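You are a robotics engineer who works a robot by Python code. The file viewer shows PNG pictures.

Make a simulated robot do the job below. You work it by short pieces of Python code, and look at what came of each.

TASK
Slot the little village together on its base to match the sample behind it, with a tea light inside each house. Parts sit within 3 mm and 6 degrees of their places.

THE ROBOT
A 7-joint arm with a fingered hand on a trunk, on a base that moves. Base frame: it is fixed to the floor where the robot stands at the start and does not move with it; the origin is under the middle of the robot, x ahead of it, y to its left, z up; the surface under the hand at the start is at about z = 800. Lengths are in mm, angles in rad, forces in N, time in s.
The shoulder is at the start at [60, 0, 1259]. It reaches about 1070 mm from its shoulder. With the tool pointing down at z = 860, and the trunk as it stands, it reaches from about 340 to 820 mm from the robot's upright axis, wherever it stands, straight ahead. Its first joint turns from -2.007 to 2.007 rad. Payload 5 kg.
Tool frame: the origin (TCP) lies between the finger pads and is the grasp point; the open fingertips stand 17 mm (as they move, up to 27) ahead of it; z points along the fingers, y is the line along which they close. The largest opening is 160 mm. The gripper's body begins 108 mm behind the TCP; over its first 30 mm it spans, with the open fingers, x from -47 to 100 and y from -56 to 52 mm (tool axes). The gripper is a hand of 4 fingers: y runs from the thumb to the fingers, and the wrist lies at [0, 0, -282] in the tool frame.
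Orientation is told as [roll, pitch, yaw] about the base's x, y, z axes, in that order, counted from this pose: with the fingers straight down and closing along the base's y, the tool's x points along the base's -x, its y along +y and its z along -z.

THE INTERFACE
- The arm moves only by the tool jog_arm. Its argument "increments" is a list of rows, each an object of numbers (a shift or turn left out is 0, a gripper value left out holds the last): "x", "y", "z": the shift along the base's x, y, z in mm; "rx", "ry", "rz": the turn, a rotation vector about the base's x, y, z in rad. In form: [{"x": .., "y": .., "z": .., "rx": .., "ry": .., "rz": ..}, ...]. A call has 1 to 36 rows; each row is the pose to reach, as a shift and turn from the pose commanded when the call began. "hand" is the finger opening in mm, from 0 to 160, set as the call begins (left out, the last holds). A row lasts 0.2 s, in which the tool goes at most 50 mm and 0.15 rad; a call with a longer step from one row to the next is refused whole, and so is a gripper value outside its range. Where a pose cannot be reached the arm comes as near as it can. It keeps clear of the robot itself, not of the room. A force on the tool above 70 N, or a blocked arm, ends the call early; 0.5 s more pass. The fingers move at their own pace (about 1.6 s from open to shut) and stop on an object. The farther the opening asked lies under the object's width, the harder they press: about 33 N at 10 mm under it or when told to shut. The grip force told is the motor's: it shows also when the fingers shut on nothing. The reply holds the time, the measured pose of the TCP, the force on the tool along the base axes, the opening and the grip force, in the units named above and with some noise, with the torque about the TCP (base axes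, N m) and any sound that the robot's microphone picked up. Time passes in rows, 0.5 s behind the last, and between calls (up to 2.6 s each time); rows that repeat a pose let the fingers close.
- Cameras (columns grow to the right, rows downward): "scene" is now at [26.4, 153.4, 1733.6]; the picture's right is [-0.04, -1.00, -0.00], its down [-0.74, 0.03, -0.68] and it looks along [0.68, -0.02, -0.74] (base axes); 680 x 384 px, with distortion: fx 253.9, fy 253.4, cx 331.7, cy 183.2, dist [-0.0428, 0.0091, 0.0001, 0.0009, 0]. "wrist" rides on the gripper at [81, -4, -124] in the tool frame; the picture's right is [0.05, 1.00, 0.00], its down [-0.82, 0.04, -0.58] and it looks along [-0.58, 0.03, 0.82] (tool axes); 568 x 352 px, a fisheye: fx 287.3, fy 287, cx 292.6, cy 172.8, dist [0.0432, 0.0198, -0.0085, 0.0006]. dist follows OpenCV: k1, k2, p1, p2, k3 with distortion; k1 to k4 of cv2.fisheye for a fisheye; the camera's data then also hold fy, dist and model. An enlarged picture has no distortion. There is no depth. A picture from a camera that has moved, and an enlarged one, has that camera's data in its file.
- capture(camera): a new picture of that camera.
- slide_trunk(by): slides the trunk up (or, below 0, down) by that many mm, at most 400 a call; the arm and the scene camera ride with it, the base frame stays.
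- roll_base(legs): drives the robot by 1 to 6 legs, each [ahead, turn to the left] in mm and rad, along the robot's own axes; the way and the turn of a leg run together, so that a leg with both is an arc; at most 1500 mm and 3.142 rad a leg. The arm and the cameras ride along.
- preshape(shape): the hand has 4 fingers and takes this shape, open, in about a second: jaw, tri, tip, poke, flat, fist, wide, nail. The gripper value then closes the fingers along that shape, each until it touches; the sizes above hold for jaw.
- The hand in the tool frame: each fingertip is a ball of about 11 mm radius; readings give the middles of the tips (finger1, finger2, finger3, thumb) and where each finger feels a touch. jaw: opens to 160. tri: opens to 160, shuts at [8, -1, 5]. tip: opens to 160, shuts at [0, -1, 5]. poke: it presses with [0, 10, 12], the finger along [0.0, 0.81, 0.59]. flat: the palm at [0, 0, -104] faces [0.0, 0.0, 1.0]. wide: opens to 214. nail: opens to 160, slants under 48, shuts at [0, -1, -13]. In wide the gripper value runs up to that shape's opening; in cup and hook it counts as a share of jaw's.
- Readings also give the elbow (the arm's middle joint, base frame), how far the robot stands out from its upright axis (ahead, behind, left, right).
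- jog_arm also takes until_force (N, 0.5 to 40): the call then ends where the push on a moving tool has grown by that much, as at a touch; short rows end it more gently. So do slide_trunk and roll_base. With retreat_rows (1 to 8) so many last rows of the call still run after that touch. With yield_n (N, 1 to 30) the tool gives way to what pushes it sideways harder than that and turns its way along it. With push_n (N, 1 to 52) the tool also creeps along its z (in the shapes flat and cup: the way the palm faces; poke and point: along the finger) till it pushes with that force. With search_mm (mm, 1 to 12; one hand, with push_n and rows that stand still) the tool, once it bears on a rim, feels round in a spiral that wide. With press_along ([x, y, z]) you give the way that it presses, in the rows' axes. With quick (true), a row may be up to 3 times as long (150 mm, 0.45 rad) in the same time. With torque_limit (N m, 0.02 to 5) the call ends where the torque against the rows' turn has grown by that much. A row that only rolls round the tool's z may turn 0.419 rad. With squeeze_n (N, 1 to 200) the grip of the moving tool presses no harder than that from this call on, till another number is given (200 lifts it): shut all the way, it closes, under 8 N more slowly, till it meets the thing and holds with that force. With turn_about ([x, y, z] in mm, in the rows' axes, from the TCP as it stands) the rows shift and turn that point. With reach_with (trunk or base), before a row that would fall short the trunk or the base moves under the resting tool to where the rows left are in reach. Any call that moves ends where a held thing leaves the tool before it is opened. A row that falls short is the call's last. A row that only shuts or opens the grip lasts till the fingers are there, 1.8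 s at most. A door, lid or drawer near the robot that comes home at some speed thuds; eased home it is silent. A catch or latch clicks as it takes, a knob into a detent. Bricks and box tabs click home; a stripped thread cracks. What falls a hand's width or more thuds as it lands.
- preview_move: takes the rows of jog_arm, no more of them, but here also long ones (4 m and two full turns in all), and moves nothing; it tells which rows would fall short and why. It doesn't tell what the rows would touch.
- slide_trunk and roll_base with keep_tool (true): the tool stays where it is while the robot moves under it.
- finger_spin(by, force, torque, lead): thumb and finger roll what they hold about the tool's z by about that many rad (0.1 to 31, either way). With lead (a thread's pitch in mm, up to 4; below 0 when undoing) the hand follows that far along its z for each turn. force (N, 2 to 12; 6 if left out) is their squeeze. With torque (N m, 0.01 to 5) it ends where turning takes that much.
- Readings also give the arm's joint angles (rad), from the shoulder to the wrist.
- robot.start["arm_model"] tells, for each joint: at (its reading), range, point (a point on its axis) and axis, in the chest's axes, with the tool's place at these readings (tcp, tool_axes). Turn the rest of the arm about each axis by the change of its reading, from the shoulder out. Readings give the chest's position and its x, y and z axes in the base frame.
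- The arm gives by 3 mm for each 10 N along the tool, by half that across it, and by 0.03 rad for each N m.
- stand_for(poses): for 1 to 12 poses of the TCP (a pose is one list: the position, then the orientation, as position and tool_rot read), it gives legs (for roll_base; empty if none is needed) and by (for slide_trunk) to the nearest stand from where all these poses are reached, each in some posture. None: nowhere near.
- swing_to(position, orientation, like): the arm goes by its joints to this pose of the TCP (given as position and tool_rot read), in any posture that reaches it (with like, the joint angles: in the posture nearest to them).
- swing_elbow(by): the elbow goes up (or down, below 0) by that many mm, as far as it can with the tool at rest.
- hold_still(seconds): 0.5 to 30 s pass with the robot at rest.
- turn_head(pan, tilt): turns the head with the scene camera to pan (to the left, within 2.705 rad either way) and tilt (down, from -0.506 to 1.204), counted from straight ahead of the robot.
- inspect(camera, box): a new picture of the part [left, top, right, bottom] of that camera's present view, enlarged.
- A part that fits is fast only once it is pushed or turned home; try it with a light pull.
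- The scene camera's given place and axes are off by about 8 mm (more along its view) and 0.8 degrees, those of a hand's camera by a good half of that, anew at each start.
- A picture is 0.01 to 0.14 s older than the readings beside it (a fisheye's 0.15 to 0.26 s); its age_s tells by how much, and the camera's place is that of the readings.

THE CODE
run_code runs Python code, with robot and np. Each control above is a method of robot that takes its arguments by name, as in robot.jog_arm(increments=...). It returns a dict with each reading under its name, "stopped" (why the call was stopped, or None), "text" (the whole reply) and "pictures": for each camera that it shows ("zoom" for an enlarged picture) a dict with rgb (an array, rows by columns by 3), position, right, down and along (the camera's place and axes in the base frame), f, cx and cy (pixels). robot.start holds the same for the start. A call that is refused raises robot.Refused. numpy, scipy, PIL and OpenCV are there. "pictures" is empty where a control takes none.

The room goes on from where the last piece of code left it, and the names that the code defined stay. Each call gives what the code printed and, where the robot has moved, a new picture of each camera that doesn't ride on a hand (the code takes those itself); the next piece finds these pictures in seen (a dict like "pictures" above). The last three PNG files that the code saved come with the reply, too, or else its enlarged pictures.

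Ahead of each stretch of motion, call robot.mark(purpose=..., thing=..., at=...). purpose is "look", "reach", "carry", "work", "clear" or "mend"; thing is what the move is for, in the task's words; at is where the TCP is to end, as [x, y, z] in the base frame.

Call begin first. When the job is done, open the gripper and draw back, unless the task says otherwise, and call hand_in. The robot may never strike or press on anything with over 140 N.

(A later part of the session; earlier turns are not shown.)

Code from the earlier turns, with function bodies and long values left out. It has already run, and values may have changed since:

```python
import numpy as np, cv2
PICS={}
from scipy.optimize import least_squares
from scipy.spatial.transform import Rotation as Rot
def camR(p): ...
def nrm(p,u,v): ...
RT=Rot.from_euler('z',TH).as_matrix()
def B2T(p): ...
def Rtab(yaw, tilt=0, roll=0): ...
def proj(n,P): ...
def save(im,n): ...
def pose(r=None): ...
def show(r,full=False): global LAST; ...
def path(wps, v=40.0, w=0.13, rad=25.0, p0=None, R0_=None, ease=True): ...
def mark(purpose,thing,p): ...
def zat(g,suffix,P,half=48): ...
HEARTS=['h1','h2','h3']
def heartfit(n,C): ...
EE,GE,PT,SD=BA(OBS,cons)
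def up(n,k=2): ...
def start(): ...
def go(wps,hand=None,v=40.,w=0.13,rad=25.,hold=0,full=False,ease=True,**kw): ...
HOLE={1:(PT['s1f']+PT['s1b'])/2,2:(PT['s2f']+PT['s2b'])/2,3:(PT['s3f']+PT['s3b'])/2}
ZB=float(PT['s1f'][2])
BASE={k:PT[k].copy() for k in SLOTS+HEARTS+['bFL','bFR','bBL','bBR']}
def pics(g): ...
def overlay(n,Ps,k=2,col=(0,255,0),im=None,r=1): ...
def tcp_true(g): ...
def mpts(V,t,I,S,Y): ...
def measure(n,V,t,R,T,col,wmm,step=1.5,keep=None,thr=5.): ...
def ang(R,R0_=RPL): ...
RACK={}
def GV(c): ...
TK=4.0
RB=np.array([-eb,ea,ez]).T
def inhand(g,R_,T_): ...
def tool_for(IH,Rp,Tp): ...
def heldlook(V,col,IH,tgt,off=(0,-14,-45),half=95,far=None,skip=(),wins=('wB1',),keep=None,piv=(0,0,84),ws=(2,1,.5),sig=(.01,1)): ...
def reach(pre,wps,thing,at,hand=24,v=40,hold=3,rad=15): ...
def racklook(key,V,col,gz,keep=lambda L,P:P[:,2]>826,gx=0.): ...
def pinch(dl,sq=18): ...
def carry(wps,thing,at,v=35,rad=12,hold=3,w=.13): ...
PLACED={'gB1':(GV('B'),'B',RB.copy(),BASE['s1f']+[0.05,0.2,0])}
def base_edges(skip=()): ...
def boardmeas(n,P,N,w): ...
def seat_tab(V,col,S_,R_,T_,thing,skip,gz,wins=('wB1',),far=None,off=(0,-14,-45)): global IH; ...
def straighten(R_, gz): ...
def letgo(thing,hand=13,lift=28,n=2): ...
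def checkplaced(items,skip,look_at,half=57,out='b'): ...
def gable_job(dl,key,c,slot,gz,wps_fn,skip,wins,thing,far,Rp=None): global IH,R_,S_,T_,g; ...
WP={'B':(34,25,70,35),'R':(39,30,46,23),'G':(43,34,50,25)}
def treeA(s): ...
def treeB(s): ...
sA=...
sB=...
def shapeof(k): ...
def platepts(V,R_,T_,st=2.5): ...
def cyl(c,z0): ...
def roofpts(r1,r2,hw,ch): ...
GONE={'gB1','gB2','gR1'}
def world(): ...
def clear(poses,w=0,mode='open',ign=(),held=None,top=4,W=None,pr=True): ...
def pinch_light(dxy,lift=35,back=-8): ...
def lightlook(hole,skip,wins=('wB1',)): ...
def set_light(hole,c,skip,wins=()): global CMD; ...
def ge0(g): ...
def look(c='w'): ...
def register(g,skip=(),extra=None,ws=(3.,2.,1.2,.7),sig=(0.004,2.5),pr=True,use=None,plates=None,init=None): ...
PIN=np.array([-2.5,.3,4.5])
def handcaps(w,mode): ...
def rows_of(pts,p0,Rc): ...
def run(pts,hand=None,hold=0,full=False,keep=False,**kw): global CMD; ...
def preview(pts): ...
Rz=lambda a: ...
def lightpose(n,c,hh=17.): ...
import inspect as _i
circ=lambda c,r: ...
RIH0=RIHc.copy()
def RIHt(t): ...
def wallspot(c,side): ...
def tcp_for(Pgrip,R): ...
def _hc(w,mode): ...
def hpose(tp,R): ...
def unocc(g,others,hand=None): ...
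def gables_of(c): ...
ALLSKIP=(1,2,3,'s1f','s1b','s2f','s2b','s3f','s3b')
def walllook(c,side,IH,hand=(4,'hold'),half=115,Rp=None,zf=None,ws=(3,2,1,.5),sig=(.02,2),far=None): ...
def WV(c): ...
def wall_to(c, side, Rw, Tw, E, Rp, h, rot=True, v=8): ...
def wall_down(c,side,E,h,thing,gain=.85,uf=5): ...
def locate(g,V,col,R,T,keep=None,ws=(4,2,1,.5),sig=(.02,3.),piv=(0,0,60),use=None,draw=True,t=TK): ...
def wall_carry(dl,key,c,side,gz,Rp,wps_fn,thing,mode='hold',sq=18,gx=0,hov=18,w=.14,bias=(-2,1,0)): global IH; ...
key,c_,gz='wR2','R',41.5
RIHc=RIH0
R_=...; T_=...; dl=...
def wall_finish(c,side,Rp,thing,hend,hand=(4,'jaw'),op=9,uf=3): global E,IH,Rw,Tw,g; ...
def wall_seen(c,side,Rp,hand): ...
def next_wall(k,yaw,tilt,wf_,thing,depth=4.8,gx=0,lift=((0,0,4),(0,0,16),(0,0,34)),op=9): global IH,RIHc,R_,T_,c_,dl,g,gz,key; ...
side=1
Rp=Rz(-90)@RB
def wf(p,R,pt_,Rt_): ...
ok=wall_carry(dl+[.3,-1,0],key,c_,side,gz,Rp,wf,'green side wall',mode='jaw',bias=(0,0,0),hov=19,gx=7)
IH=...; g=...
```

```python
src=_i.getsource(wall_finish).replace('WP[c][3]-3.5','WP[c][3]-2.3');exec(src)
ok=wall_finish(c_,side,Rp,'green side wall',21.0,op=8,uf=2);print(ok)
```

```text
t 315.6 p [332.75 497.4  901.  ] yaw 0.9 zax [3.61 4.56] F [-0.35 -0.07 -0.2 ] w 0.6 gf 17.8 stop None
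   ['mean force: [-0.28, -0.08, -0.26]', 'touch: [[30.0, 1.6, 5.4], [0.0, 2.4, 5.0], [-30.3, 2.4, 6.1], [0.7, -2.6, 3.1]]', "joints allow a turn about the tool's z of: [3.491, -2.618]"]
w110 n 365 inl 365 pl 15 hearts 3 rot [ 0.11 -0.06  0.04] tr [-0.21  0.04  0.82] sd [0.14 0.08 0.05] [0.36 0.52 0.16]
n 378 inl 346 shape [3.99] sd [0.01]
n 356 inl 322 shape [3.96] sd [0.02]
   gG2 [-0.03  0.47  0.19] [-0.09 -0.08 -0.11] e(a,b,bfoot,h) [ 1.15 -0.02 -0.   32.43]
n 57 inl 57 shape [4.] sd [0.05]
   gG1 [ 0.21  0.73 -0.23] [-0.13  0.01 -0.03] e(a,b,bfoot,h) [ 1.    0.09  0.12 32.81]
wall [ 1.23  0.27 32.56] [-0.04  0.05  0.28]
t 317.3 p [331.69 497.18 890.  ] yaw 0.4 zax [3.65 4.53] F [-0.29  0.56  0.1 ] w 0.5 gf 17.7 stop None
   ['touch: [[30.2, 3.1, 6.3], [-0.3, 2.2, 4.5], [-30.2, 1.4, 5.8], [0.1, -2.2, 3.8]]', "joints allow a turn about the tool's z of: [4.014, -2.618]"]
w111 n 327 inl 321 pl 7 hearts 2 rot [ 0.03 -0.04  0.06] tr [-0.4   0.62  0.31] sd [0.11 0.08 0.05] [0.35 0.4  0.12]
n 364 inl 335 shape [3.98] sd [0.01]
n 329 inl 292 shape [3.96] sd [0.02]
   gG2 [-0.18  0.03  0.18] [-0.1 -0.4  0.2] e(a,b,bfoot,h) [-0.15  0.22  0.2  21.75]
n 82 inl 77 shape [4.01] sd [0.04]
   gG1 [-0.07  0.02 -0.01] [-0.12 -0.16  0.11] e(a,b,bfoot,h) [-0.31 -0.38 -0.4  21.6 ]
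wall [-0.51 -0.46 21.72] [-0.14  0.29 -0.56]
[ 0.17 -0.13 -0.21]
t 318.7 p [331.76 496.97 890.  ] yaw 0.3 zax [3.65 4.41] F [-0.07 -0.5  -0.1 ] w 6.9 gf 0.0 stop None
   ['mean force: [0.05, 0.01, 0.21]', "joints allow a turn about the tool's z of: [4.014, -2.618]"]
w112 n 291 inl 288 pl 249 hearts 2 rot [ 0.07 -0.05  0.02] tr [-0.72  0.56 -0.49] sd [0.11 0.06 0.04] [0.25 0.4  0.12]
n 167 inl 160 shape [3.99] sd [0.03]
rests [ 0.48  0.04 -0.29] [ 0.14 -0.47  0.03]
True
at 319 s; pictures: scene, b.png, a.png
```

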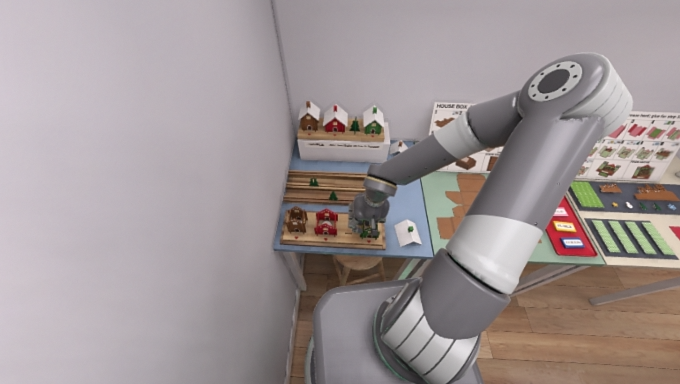

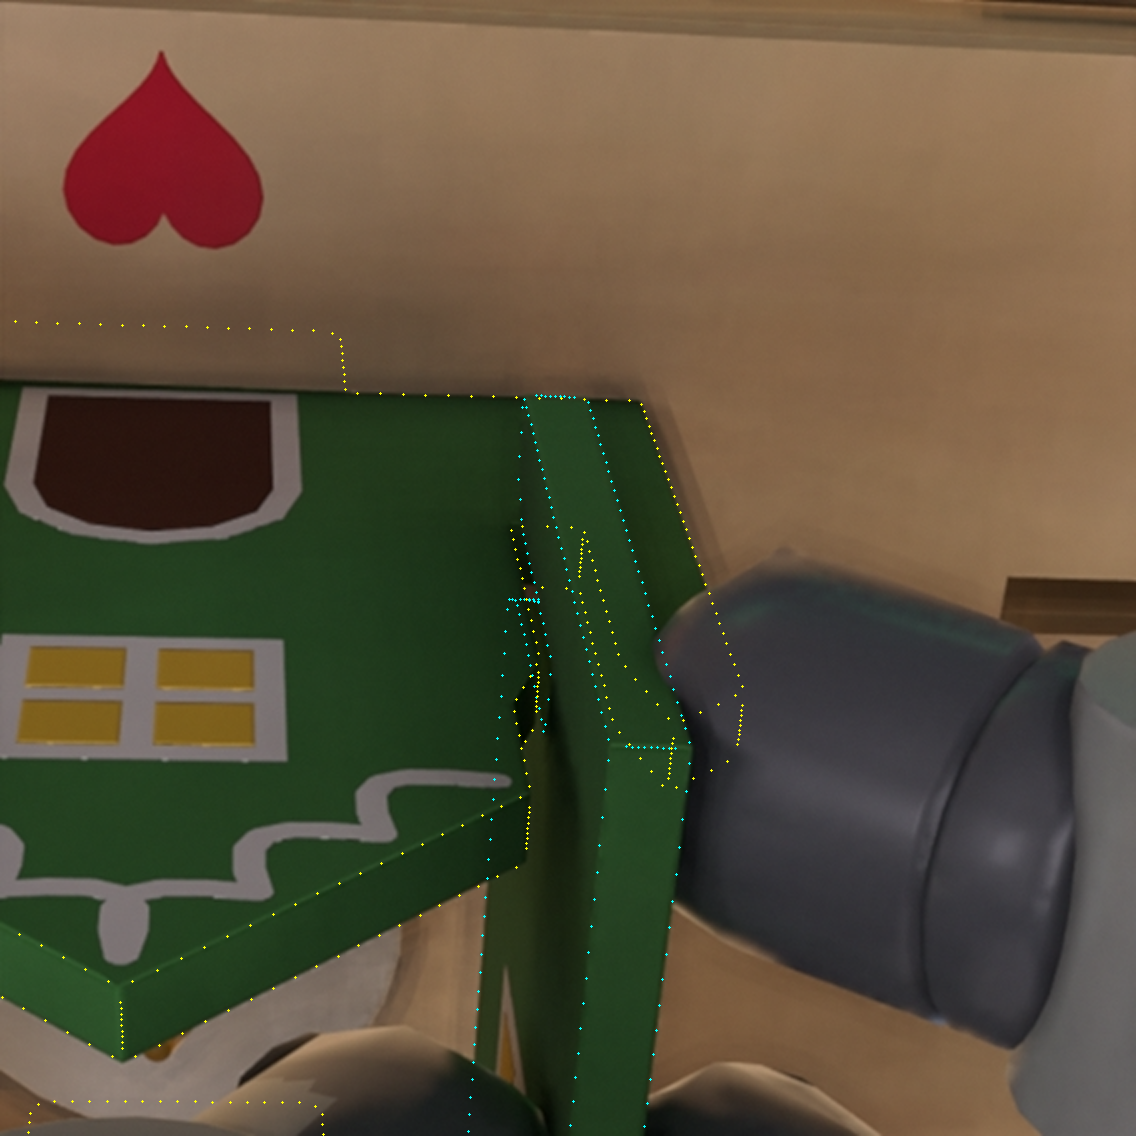

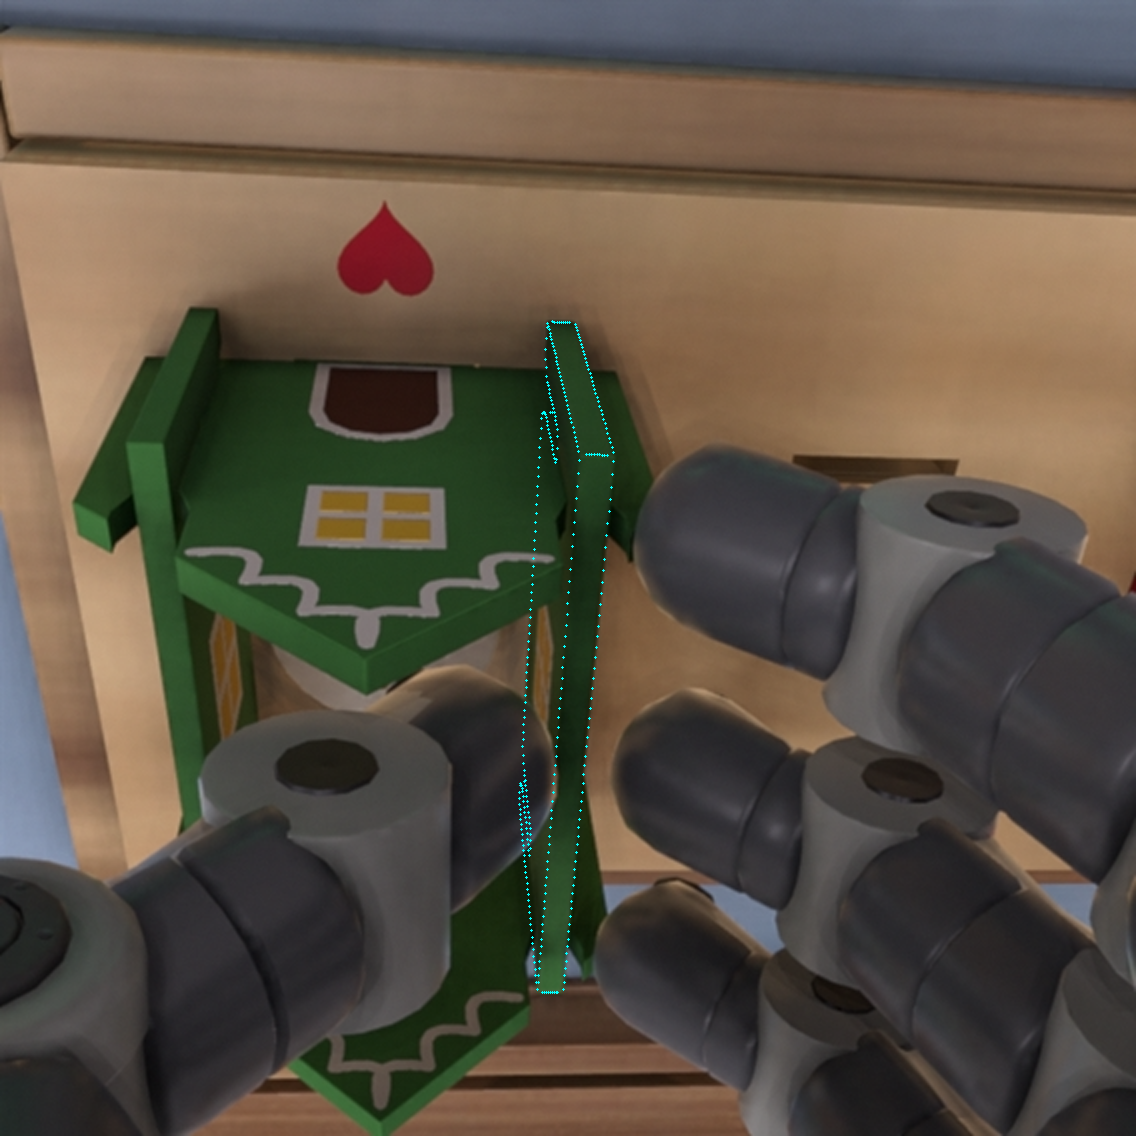

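```python
PLACED[key]=(WV(c_),c_,Rp,wallspot(c_,side))
key,c_,gz='tA','G',21.
VA,VB=treeA(sA),treeB(sB)
RIHc=RIH0;R_,T_=RACK[key];IH=(RIHc,PIN*[1,.3,1]-RIHc@[0,0,gz]);tp,_=tool_for(IH,R_,T_);tR=Rtab(90,0,-4.4)
p,R=start()
run([(p+[0,0,z],R) for z in(4,16,34)],hand=8,keep=True)
p,R=start()
wps=[(p+[0,2,22],R),(np.array([440,600,950.]),Rtab(55,1,-4.4)),(tp+[-6,-4,100],tR),(tp+[0,0,80],tR)]
pts=path(wps,10,.033,15,p,R);m=clear([hpose(*q) for q in pts[2:]],8,'jaw')
clear([hpose(tp+[0,0,z],tR) for z in(80,50,30,0)],20,'open',ign=(key,));clear([hpose(tp+[0,0,z],tR) for z in(30,0)],4,'hold',ign=(key,))
r=None
if m>5: r=reach(None,wps,'tree half with the tab',tp,hand=8,hold=0)
if r is not None and not r['stopped']:
    r=robot.preshape(shape='tip');CMD=None;show(r,True)
    r=go([(tp+[0,0,52],tR)],hand=20,v=5,ease=False,hold=5,full=True)
    g,R_,T_,dl=racklook(key,VA,c_,gz,keep=lambda L,P:P[:,2]>821)
    checkplaced([(k,PLACED[k][0],'G',PLACED[k][2],PLACED[k][3]) for k in('wG1','wG2','gG1','gG2')],ALLSKIP,HOLE[3]+[0,20,40],40)
```

```text
t 319.8 p [330.49 496.82 924.8 ] yaw 0.3 zax [3.65 4.41] F [-0.57 -0.    0.3 ] w 7.7 gf 0.1 stop None
   ["joints allow a turn about the tool's z of: [5.934, -2.443]"]
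  clr [('PgG2', 25.1, [0, -15, 4], 0), ('tA', 33.3, [0, -15, 4], 53), ('PgG1', 37.4, [0, -15, 4], 0), ('tB', 48.4, [0, -15, 4], 34)]
  clr [('rail2', 8.2, [0, -22, 4], 3), ('PwR1', 15.1, [30, 126, -12], 3), ('rail3', 18.4, [0, -24, 0], 3), ('PwB2', 21.9, [-30, 126, -12], 3)]
  clr [('rail2', 5.8, [0, -13, 4], 1), ('rail1', 21.2, [-30, 94, 6], 1), ('table', 24.9, [0, -13, 4], 1), ('rail3', 25.9, [0, -19, -6], 1)]
t 323.1 p [533.24 698.42 922.  ] yaw 90.3 zax [-4.52 -0.25] F [-0.35 -0.36 -0.7 ] w 7.7 gf 0.0 stop None
   ["joints allow a turn about the tool's z of: [6.283, -0.349]"]
   tips [[30.0, 15.0, 5.8], [-0.3, 13.8, 5.5], [-29.5, 14.0, 6.5], [0.4, -15.8, 4.2]] q [0.298, 1.227, 0.958, 1.379, -1.361, 1.335, -2.555] elbow [ 335.23  415.89 1367.9 ] chestz 1258.3
t 324.0 p [533.73 698.36 922.1 ] yaw 90.3 zax [-4.46 -0.26] F [-0.56 -0.15  0.1 ] w 160.0 gf 0.2 stop None
   tips [[30.2, 120.7, -12.0], [0.4, 89.4, 7.3], [-29.7, 112.8, -5.8], [-0.4, -87.5, 6.0]] q [0.298, 1.227, 0.958, 1.379, -1.361, 1.333, -2.553] elbow [ 335.23  415.89 1367.9 ] chestz 1258.3
t 326.7 p [532.18 697.64 894.  ] yaw 90.4 zax [-4.58  0.25] F [-0.07  0.21  0.2 ] w 23.5 gf 6.5 stop None
   ['mean force: [0.15, 0.06, -0.12]', "joints allow a turn about the tool's z of: [6.283, -0.349]"]
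   tips [[30.6, 122.5, -13.8], [0.3, 17.1, 5.5], [-29.7, 121.4, -11.7], [-0.6, -26.4, 4.1]] q [0.297, 1.264, 0.939, 1.379, -1.367, 1.286, -2.532] elbow [ 339.12  415.71 1355.1 ] chestz 1258.3
n 195 inl 171 shape [3.97] sd [0.02]
w113 rack shift [ 0.83  0.58 -0.17] [-0.18 -0.01 -0.34] move [ -1.13   2.06 -51.97]
n 240 inl 212 shape [3.98] sd [0.03]
wG1 [ 0.22 -0.13 -0.05] [ 0.06 -0.21  0.04]
n 204 inl 195 shape [3.98] sd [0.03]
wG2 [-0.16  0.03 -0.04] [ 0.21 -0.05 -0.  ]
n 296 inl 253 shape [4.01] sd [0.04]
gG1 [ 0.02 -0.03 -0.11] [-0.11 -0.09 -0.03]
n 286 inl 236 shape [4.01] sd [0.04]
gG2 [ 0.05 -0.11 -0.25] [-0.09 -0.06  0.06]
at 327 s; pictures: scene, a.png, b.png
```

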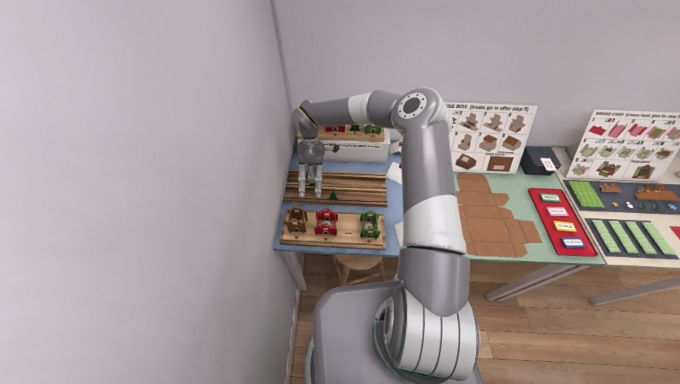

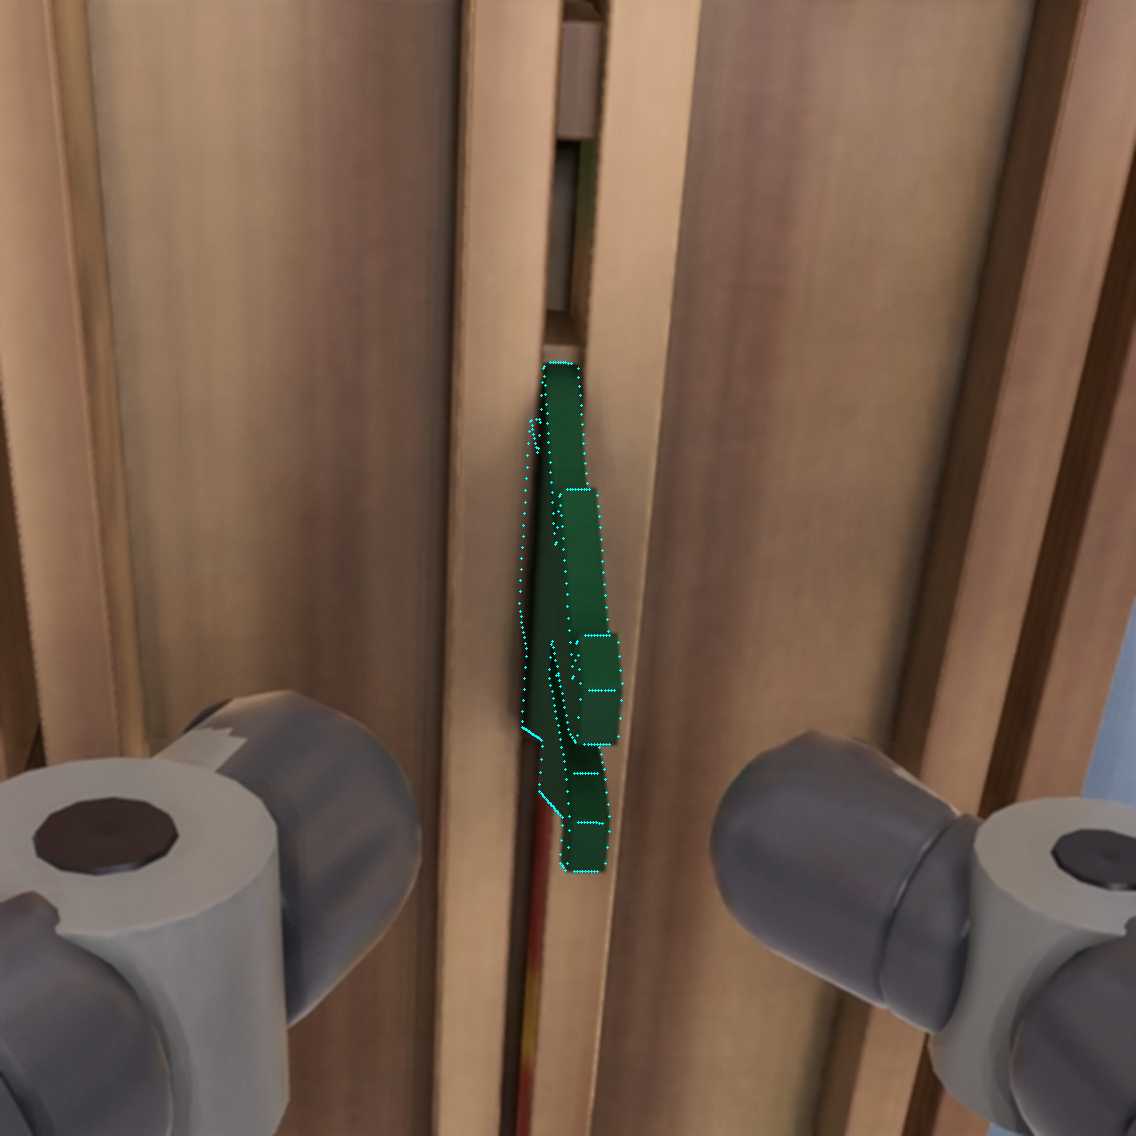

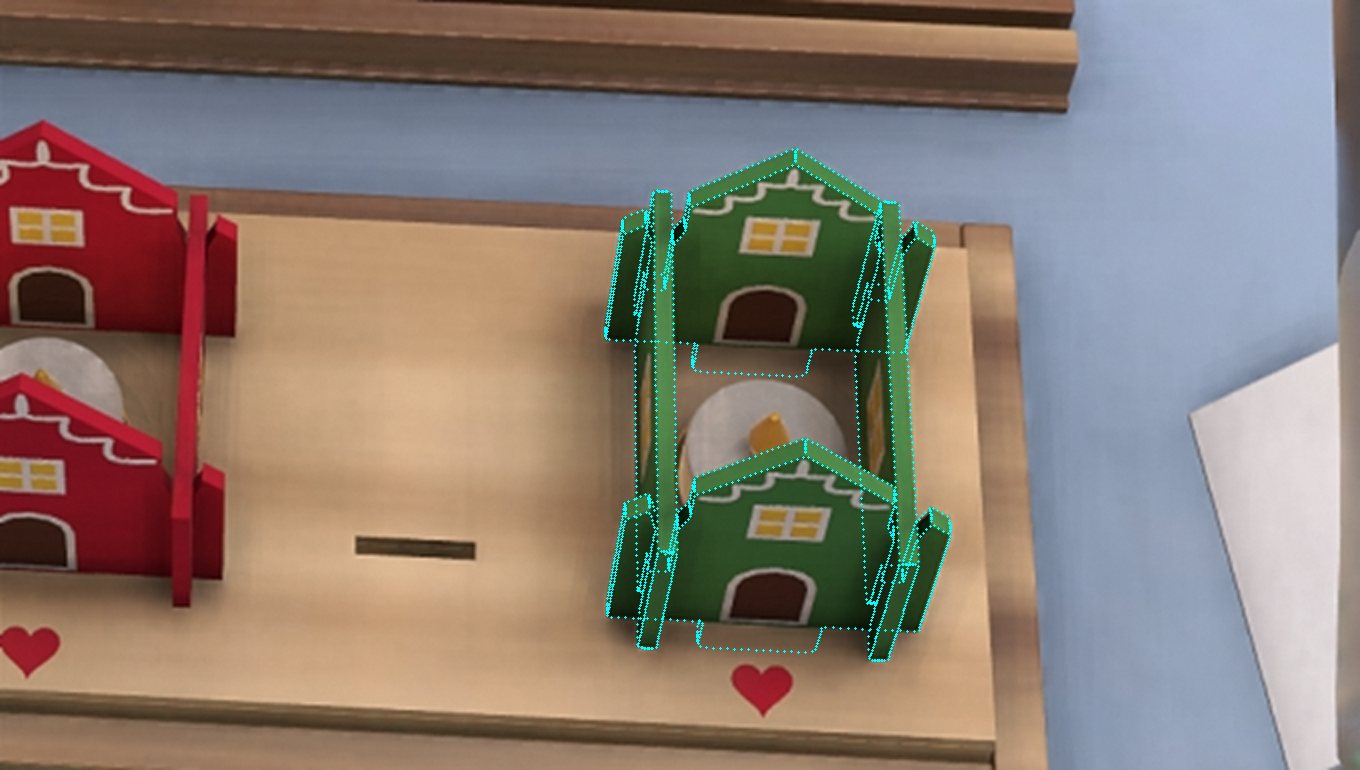

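```python
dl=dl+[0,0,1.5];gz=22.5
IH=(RIHc,PIN*[1,.3,1]-RIHc@[0,0,gz]);S_=BASE['tr'];pt_,Rt_=tool_for(IH,RB,S_+[0,0,14+6]);pt_=pt_+[-2.3,1.2,0]
W_=lambda p,R:[(p+[0,0,44],R),(p+[-4,-25,104],R),(np.array([440,565,950.]),Rt_),(pt_+[30,0,72],Rt_),(pt_+[0,0,40],Rt_),(pt_,Rt_)]
p,R=start();pts=path(W_(p+dl,R),9,.033,12,p+dl,R);m=clear([hpose(*q) for q in pts[5:]],4,'hold',ign=(key,'base'),held=platepts(VA,*IH)-[PIN[0],0,0])
clear([hpose(pt_-[0,0,20],Rt_)],12,'open',ign=(key,))
if m>4 and pinch(dl):
    p,R=start();r=carry(W_(p,R),'tree half with the tab',pt_-[0,0,20]);GONE.add(key)
    kp=lambda L,P:P[:,2]>ZB+.5
    g,R_,T_=heldlook(VA,'G',IH,S_+[0,-10,0],off=(0,-10,-5),far=S_+[0,-70,20],skip=ALLSKIP,wins=(),keep=kp,piv=(0,0,gz),ws=(3,2,1,.5),sig=(.02,2))
    IH=inhand(g,R_,T_);e=T_+R_@[0,0,-14]-S_;print('hover',e,ang(R_,RB),IH[0].T@(PIN-IH[1]))
```

```text
clr [('frame', 13.5, 'held', 45), ('PgR1', 17.3, 'held', 41), ('PgG2', 20.4, 'held', 41), ('PwR2', 23.8, 'held', 41)]
  clr [('base', 8.7, [0, -17, 4], 0), ('frame', 16.1, [0, -17, 4], 0), ('table', 29.3, [0, -17, 4], 0), ('PgR2', 30.1, [0, -42, -35], 0)]
t 329.3 p [531.38 700.24 843.6 ] yaw 90.4 zax [-4.58  0.25] F [0.56 0.43 0.5 ] w 21.7 gf 0.0 stop None
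   ["joints allow a turn about the tool's z of: [6.283, -0.524]"]
t 331.4 p [531.03 700.17 843.8 ] yaw 90.4 zax [-4.58  0.25] F [-1.7   0.13  0.3 ] w 2.7 gf 18.1 stop None
   ['mean force: [-0.17, 0.41, 0.16]', 'touch: [-, [-0.6, 2.1, 5.2], -, [-0.2, -2.2, 3.8]]', "joints allow a turn about the tool's z of: [6.283, -0.524]"]
['touch: [-, [-0.6, 2.1, 5.2], -, [-0.2, -2.2, 3.8]]']
t 334.9 p [317.12 546.13 868.2 ] yaw 89.9 zax [-4.12  0.35] F [ 0.64 -0.77  0.6 ] w 1.9 gf 18.2 stop None
   ['mean force: [0.07, 0.31, -0.62]', 'touch: [-, [-0.1, 1.6, 4.7], -, [-0.8, -2.6, 3.8]]', "joints allow a turn about the tool's z of: [5.061, -1.047]"]
   tips [[30.6, 94.8, 4.1], [0.4, 8.9, 5.2], [-30.4, 95.3, 3.8], [-0.2, -13.0, 3.3]] q [0.726, 1.054, 0.913, 2.255, -1.63, 0.888, -1.97] elbow [ 274.59  274.43 1432.3 ] chestz 1263.2
w115 n 123 inl 120 pl 105 hearts 0 rot [-0.11  0.01  0.15] tr [ 2.55 -2.6   1.06] sd [0.18 0.11 0.11] [0.41 0.61 0.24]
n 315 inl 271 shape [4.] sd [0.01]
hover [-0.8  -1.6   8.78] [ 0.49 -0.32  0.03] [ 0.09 -0.54 20.5 ]
at 335 s; pictures: scene, a.png
```

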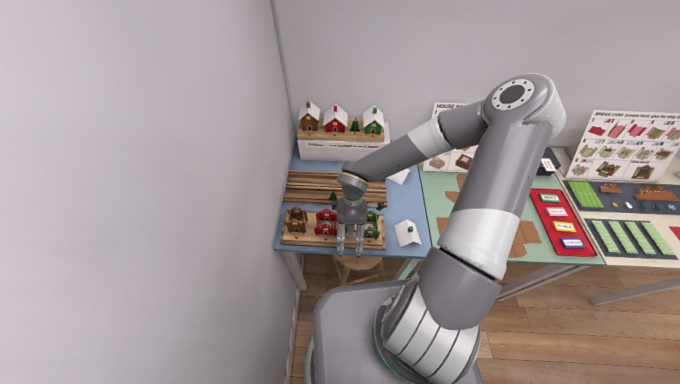

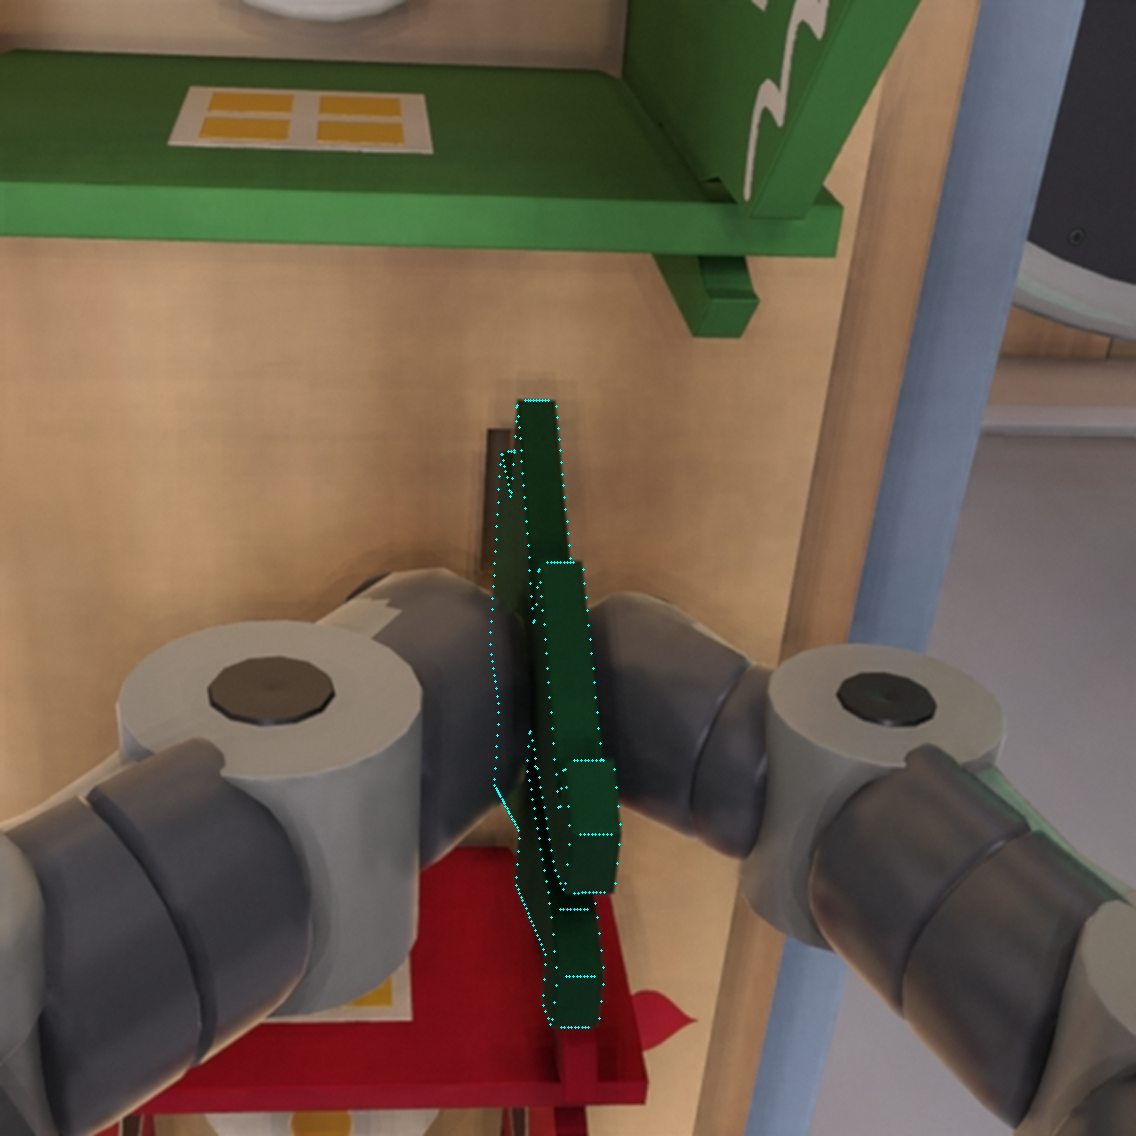

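```python
g,R_,T_=seat_tab(VA,'G',S_,R_,T_,'tree half',ALLSKIP,20.5,wins=(),far=S_+[0,-70,20],off=(0,-10,-5))
```

```text
t 336.2 p [317.47 546.77 862.1 ] yaw 89.9 zax [-4.12  0.35] F [-0.28  0.14 -0.3 ] w 1.9 gf 18.2 stop None
   ['mean force: [-0.02, -0.06, 0.28]', 'touch: [-, [0.4, 1.1, 5.1], -, [-0.8, -2.0, 3.9]]', "joints allow a turn about the tool's z of: [5.061, -1.047]"]
w116 n 99 inl 72 pl 74 hearts 0 rot [ 0.01 -0.    0.17] tr [ 0.16  1.39 -4.68] sd [0.19 0.13 0.13] [0.47 0.61 0.29]
n 259 inl 227 shape [4.01] sd [0.01]
tab [-2.06  2.83 -5.25] [ 0.47 -0.47 -0.12]
t 337.5 p [318.91 544.24 867.6 ] yaw 89.9 zax [-4.12  0.35] F [-0.07 -0.64  0.3 ] w 1.9 gf 17.8 stop None
   ['mean force: [-0.21, -0.18, 0.05]', 'touch: [-, [0.1, 1.9, 4.6], -, [-1.2, -2.1, 3.5]]', "joints allow a turn about the tool's z of: [5.061, -0.873]"]
w117 n 84 inl 68 pl 75 hearts 0 rot [ 0.08 -0.2   0.07] tr [-0.49  1.55 -7.2 ] sd [0.19 0.14 0.13] [0.49 0.63 0.29]
n 280 inl 252 shape [4.] sd [0.01]
tab [-0.89 -0.06 -0.2 ] [ 0.37 -0.7  -0.08]
t 339.9 p [320.45 545.38 859.3 ] yaw 89.9 zax [-4.12  0.35] F [-0.14 -0.28  2.  ] w 2.5 gf 18.4 stop stopped in row 9: the force on the tool changed by as much as was asked; the commanded pose now lies on the row's line, as far along as the tool got
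   ['touch: [-, [0.2, 2.3, 5.4], -, [0.2, -1.7, 4.5]]', "joints allow a turn about the tool's z of: [5.061, -1.047]", "stopped in row 9: the force on the tool changed by as much as was asked; the commanded pose now lies on the row's line, as far along as the tool got"]
w118 n 56 inl 48 pl 92 hearts 0 rot [-0.02  0.08  0.14] tr [ 3.97 -4.65  6.79] sd [0.19 0.13 0.12] [0.48 0.68 0.6 ]
n 304 inl 265 shape [4.01] sd [0.01]
seat [ 5.59 -6.13 21.47] [ 0.25 -0.78  0.08] [ 0.28  0.   -0.9 ]
at 340 s; pictures: scene, a.png
```

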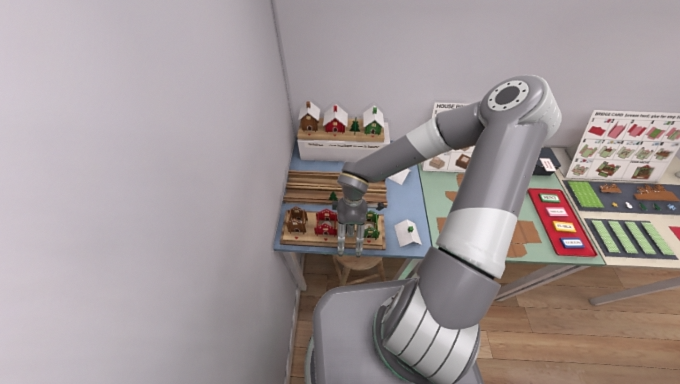

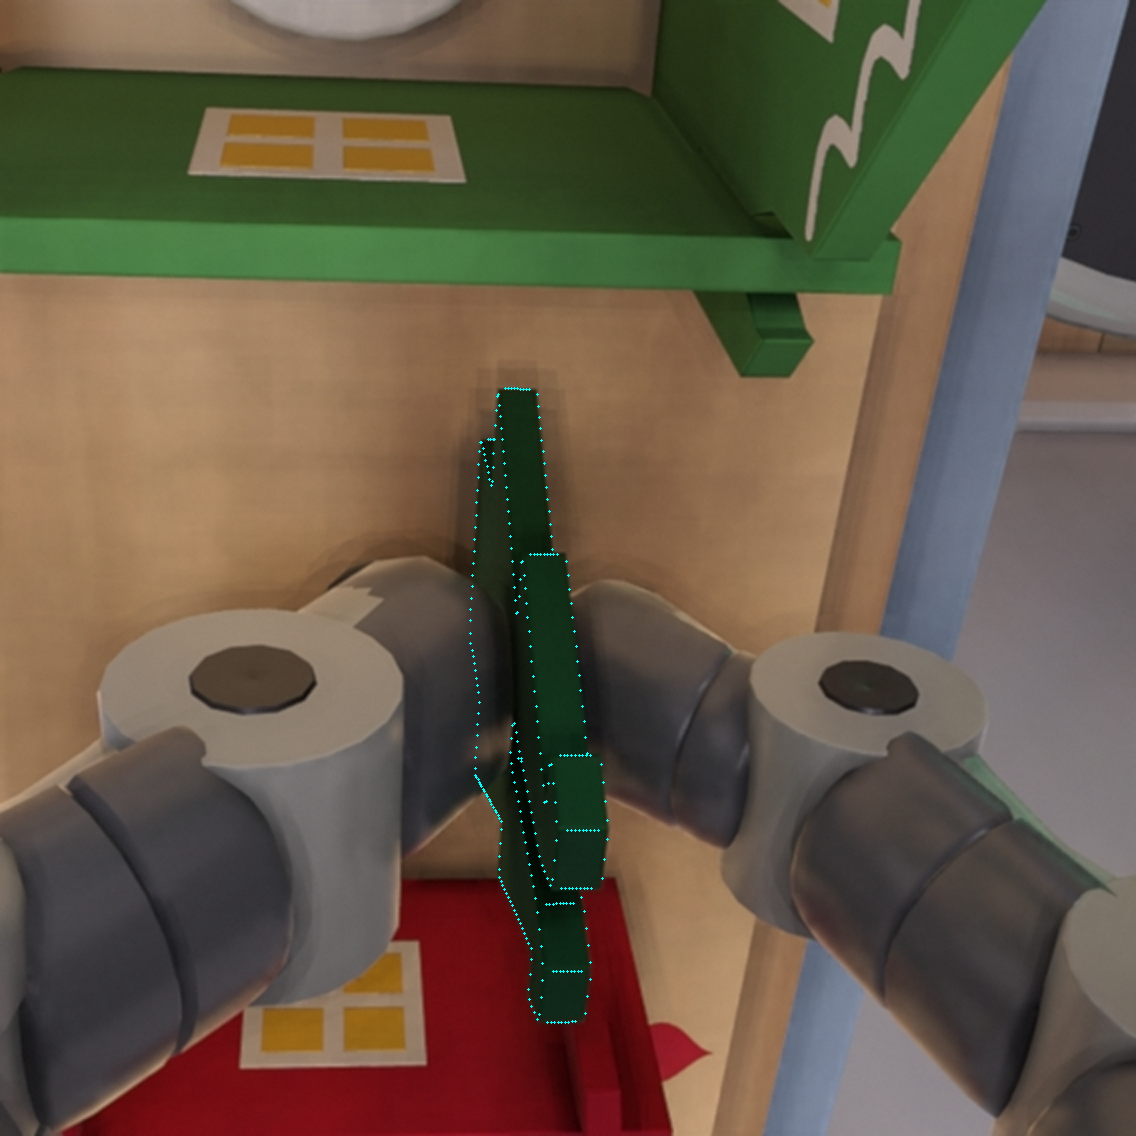

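```python
def register2(g,skip=ALLSKIP,held=None,hand=(4,'hold'),ws=(3.,1.5,.7),sig=(0.003,1.5),pr=True,use=None,init=None,plates=None,occ=(),draw=None,wp=.5):
    E=base_edges(skip);P=np.array([e[0] for e in E]);N=np.array([e[1] for e in E]);Wt=np.array([e[2] for e in E]);use=use or pics(g)
    wr=g[0]=='w';GE[g]=(ge0(g) if wr else np.zeros(6)) if init is None else init.copy();e0=EE[6:12] if wr else EE[:6];Rs=RT.T@camR(PICS[g]);ts=B2T(PICS[g]['position'])
    for w in ws:
        oth={k:(v[0],v[2],v[3]) for k,v in PLACED.items()}
        if held is not None:
            pt,Rt=tcp_true(g);oth['held']=(held[0],Rt@held[1][0],pt+Rt@held[1][1])
        hd=hand if wr else None
        def ex(L,Q):
            ok=np.ones(len(Q),bool)
            for f in occ: ok&=f(g,Q)
            return ok
        f=unocc(g,list(oth.values()),hd);vis=np.ones(len(P),bool)
        for d in(-1.5,1.5): Q=P+d*N+[0,0,.6];vis&=f(None,Q)&ex(None,Q)
        ii=np.nonzero(vis)[0];M=[(nrm(PICS[n],*proj(n,P[ii[i]]+e*N[ii[i]])),ii[i],q) for n in use for i,e,q in boardmeas(n,P[ii],N[ii],w)] if len(ii) else []
        hs=[]
        for k in HEARTS:
            Q=BASE[k]+np.array([[0,0,.6],[7,7,.6],[7,-7,.6],[-7,7,.6],[-7,-7,.6]])
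            if (f(None,Q)&ex(None,Q)).all():
                for n in use:
                    h=heartfit(n,BASE[k])
                    if h is not None: hs.append((nrm(PICS[n],*proj(n,h[0])),BASE[k]))
        PM=[]
        for k in (PLACED if plates is None else plates):
            V,col,R_,T_=PLACED[k];fk=unocc(g,[v for kk,v in oth.items() if kk!=k],hd)
            for n in use:
                m=measure(n,V,TK,R_,T_,col,w,2.5,lambda L,Q:fk(L,Q)&ex(L,Q))
                if m: PM.append((n,mpts(V,TK,*m[1:4])@R_.T+T_,m[4],m[5],m[6]))
        C=np.array([m[0] for m in M]).reshape(-1,3);I=np.array([m[1] for m in M],int);W_=np.array([m[2] for m in M])*Wt[I]
        rob=(lambda r:np.sign(r)*np.sqrt(np.log1p(r**2))) if w<2 else (lambda r:np.sign(r)*np.sqrt(np.log1p(r**2/16)))
        def res(x):
            e=e0+x;R=Rs@Rot.from_rotvec(e[:3]).as_matrix();t=ts+Rs@e[3:];D=C@R.T;Q=t+D*((ZB-t[2])/D[:,2])[:,None]
            out=[rob(((Q-P[I])*N[I]).sum(1)*W_/0.15),x[:3]/sig[0],x[3:]/sig[1]]
            for c,Hp in hs: dd=R@c;out.append(((t+dd*(ZB-t[2])/dd[2])-Hp)[:2]/0.08)
            for n,Pp,uv,nn,wt in PM:
                c=(Pp-t)@R;p=PICS[n];out.append(wp*rob((((c[:,:2]/c[:,2:])*p['f']+[p['cx'],p['cy']]-uv)*nn).sum(1)*wt*c[:,2]/p['f']/.2))
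            return np.concatenate(out)
        s_=least_squares(res,GE[g],x_scale=[.003]*3+[1]*3);GE[g]=s_.x
    rr=np.abs(s_.fun[:len(M)]);cov=np.linalg.inv(s_.jac.T@s_.jac);npl=sum(len(m[1]) for m in PM);rp=np.abs(s_.fun[len(s_.fun)-npl:])/wp
    if pr: print(g,'n',len(M),'inl',int((rr<1).sum()),'pl',npl,int((rp<1).sum()),'hearts',len(hs),'rot',np.degrees(Rs@GE[g][:3]),'tr',Rs@GE[g][3:],'sd',np.sqrt(np.diag(cov))[3:])
    if draw:
        n=use[0];im=overlay(n,P[ii]) if len(ii) else up(n)
        for m in PM:
            if m[0]==n: im=overlay(n,m[1],im=im,col=(255,255,0))
        save(im,draw)
def heldlook2(V,col,IH,tgt,skip=ALLSKIP,hand=(4,'hold'),piv=(0,0,20),ws=(2,1,.5),sig=(.01,1),off=(0,0,0),half=100,rws=(3,1.5,.7),rd=None):
    g=look();p,R=pose();d=R[:,0]*[1,1,0];n=zat(g,'a',p+d*12+off,half);zat(g,'b',tgt,48);zat(g,'c',tgt+60*d,150)
    register2(g,skip=skip,held=(V,IH),hand=hand,ws=rws,use=[g+'_c',g+'_a',g+'_b'],draw=rd);pt,Rt=tcp_true(g)
    R_,T_=locate(g,V,col,Rt@IH[0],pt+Rt@IH[1],keep=unocc(g,[(v[0],v[2],v[3]) for v in PLACED.values()],hand),sig=sig,piv=piv,ws=ws,use=[g+'_a',g+'_b']);return g,R_,T_
for gg in('w115','w116','w117'):
    register2(gg,held=(VA,IH));pt,Rt=tcp_true(gg);print('   tab',pt+Rt@(IH[1]+IH[0]@[0,0,-14])-S_)
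g,R_,T_=heldlook2(VA,'G',IH,S_+[0,-10,0],rd='b');print('tab',T_+R_@[0,0,-14]-S_,ang(R_),inhand(g,R_,T_)[1]-IH[1])
```

```text
w115 n 76 inl 76 pl 448 434 hearts 0 rot [0.09 0.07 0.12] tr [ 2.57 -3.05  0.27] sd [0.15 0.17 0.17]
   tab [-0.78 -1.45  8.09]
w116 n 49 inl 49 pl 389 386 hearts 0 rot [0.12 0.07 0.18] tr [ 2.35 -1.4   0.93] sd [0.16 0.24 0.26]
   tab [-0.06  0.34  0.55]
w117 n 50 inl 49 pl 443 425 hearts 0 rot [0.09 0.05 0.1 ] tr [ 3.03 -2.08  0.7 ] sd [0.17 0.32 0.24]
   tab [ 1.84 -3.66  7.8 ]
w119 n 117 inl 117 pl 804 743 hearts 0 rot [-0.02 -0.02  0.14] tr [ 1.15 -1.48 -0.06] sd [0.12 0.11 0.09]
n 300 inl 254 shape [4.01] sd [0.01]
tab [ 3.25 -2.88  0.54] [ 0.26 -0.9  -0.08] [ 0.26  0.   -0.85]
at 340 s; pictures: b.png, a.png
```

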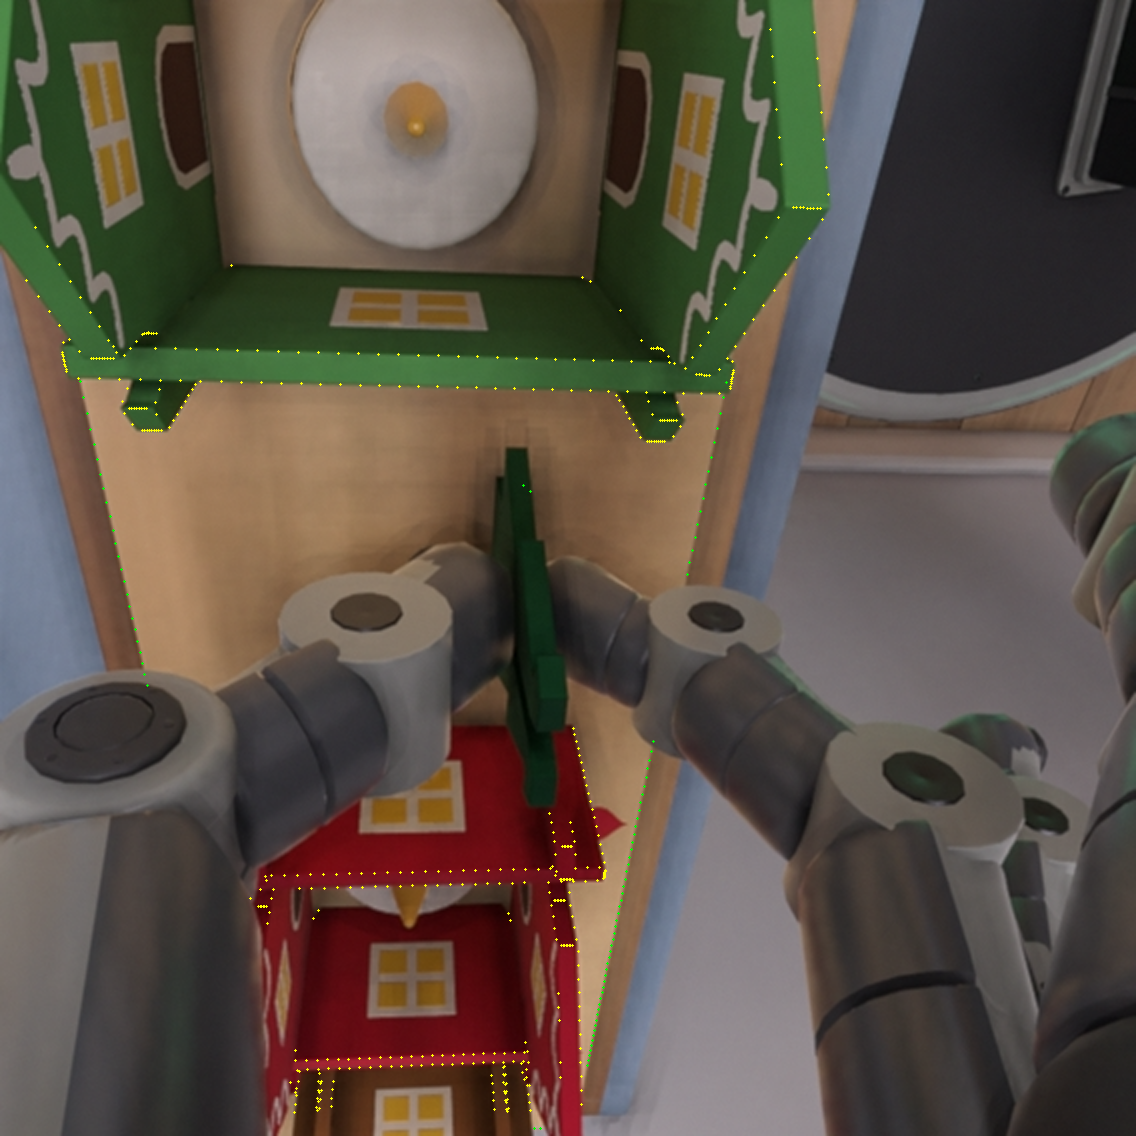

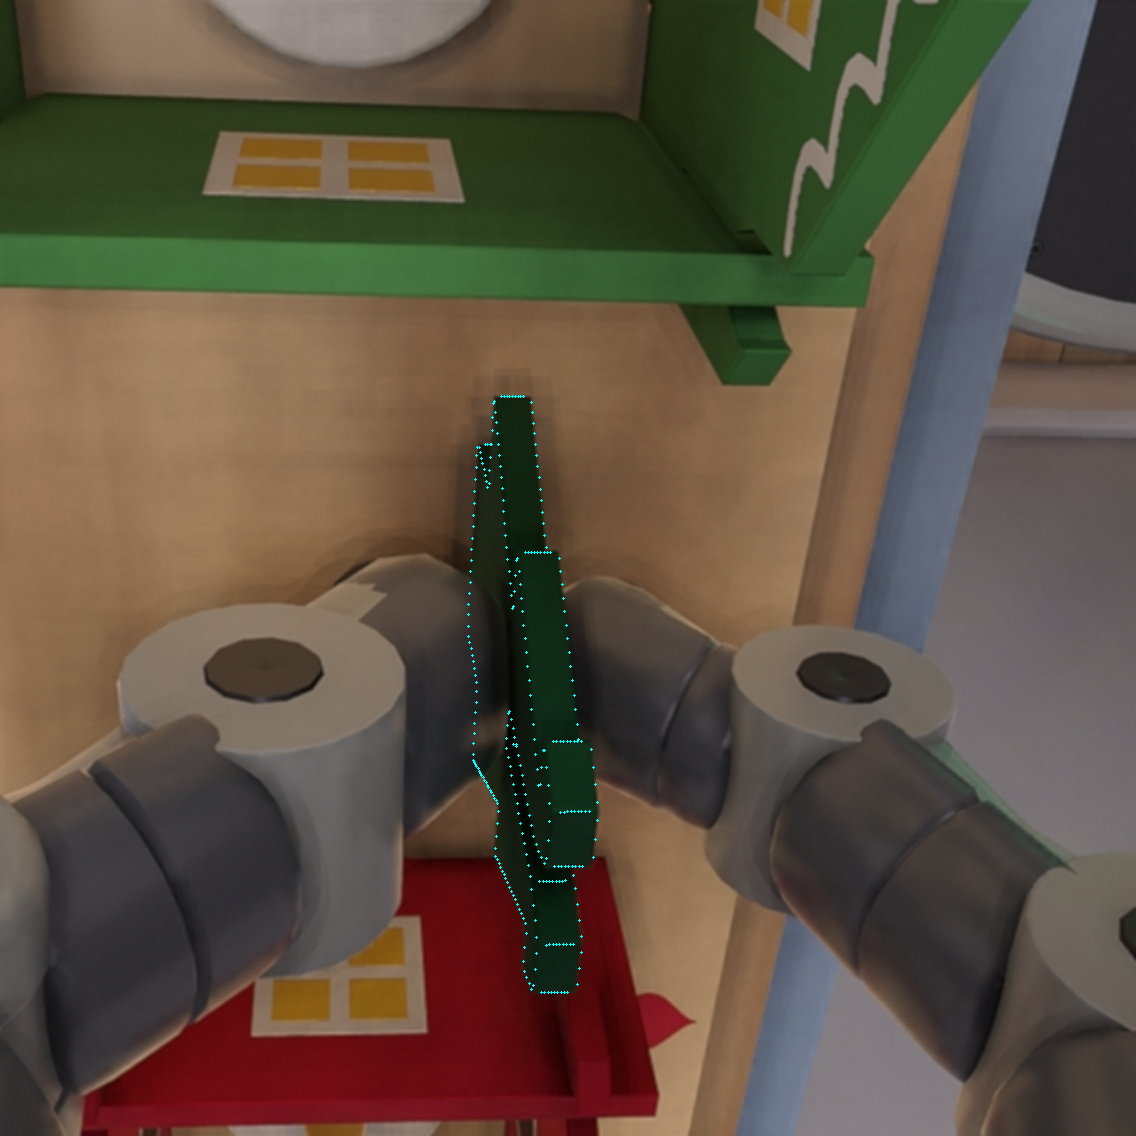

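```python
IH=inhand(g,R_,T_);e=T_+R_@[0,0,-14]-S_;p,R=start()
q=p-e*[.85,.85,0]+[0,0,2.2];mark('mend','tree half',q)
run([(p+[0,0,2.2],R),((p+q)/2+[0,0,1.1],R),(q,R)],hold=3,keep=True)
g,R_,T_=heldlook2(VA,'G',IH,S_+[0,-10,0]);IH=inhand(g,R_,T_);e=T_+R_@[0,0,-14]-S_;print('tab',e,ang(R_))
if abs(e[0])<1.1 and abs(e[1])<1.8:
    p,R=start();q=p-e*[.9,.9,0];h=e[2]-1.6
    mark('work','tree half into its slot',q-[0,0,e[2]+14])
    r=run([(q,R)]+[(q-[0,0,z+h],R) for z in(.7,1.6,2.8,4.5,7,10,13,15,16.5,17.5)],until_force=5,keep=True)
    g,R_,T_=heldlook2(VA,'G',IH,S_+[0,-10,0]);print('seat',T_-S_,ang(R_,RB),inhand(g,R_,T_)[1]-IH[1])
```

```text
t 341.2 p [316.61 547.75 862.2 ] yaw 89.9 zax [-4.12  0.35] F [-0.42 -0.15  0.6 ] w 2.5 gf 18.1 stop None
   ['mean force: [-0.31, 0.2, -0.34]', 'touch: [-, [-0.3, 2.2, 4.8], -, [-0.1, -2.7, 4.4]]', "joints allow a turn about the tool's z of: [5.061, -1.047]"]
w120 n 133 inl 133 pl 813 736 hearts 0 rot [ 0.05 -0.01  0.18] tr [ 1.77 -2.75  0.19] sd [0.12 0.11 0.09]
n 292 inl 247 shape [4.02] sd [0.01]
tab [ 0.14 -0.19  2.07] [ 0.31 -0.65 -0.19]
t 343.6 p [318.24 547.41 845.9 ] yaw 89.9 zax [-4.18  0.46] F [-0.64  0.49  4.9 ] w 2.5 gf 18.0 stop None
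   ['touch: [-, [-0.6, 1.7, 5.2], -, [0.4, -2.6, 4.3]]', "joints allow a turn about the tool's z of: [5.411, -1.047]"]
w121 n 113 inl 113 pl 595 574 hearts 0 rot [0.12 0.06 0.07] tr [ 2.77 -2.35  1.29] sd [0.13 0.14 0.11]
n 221 inl 187 shape [4.03] sd [0.01]
seat [-0.17 -1.09  0.2 ] [-0.44 -1.    0.25] [ 0.89 -0.24 -0.45]
at 344 s; pictures: scene, a.png
```

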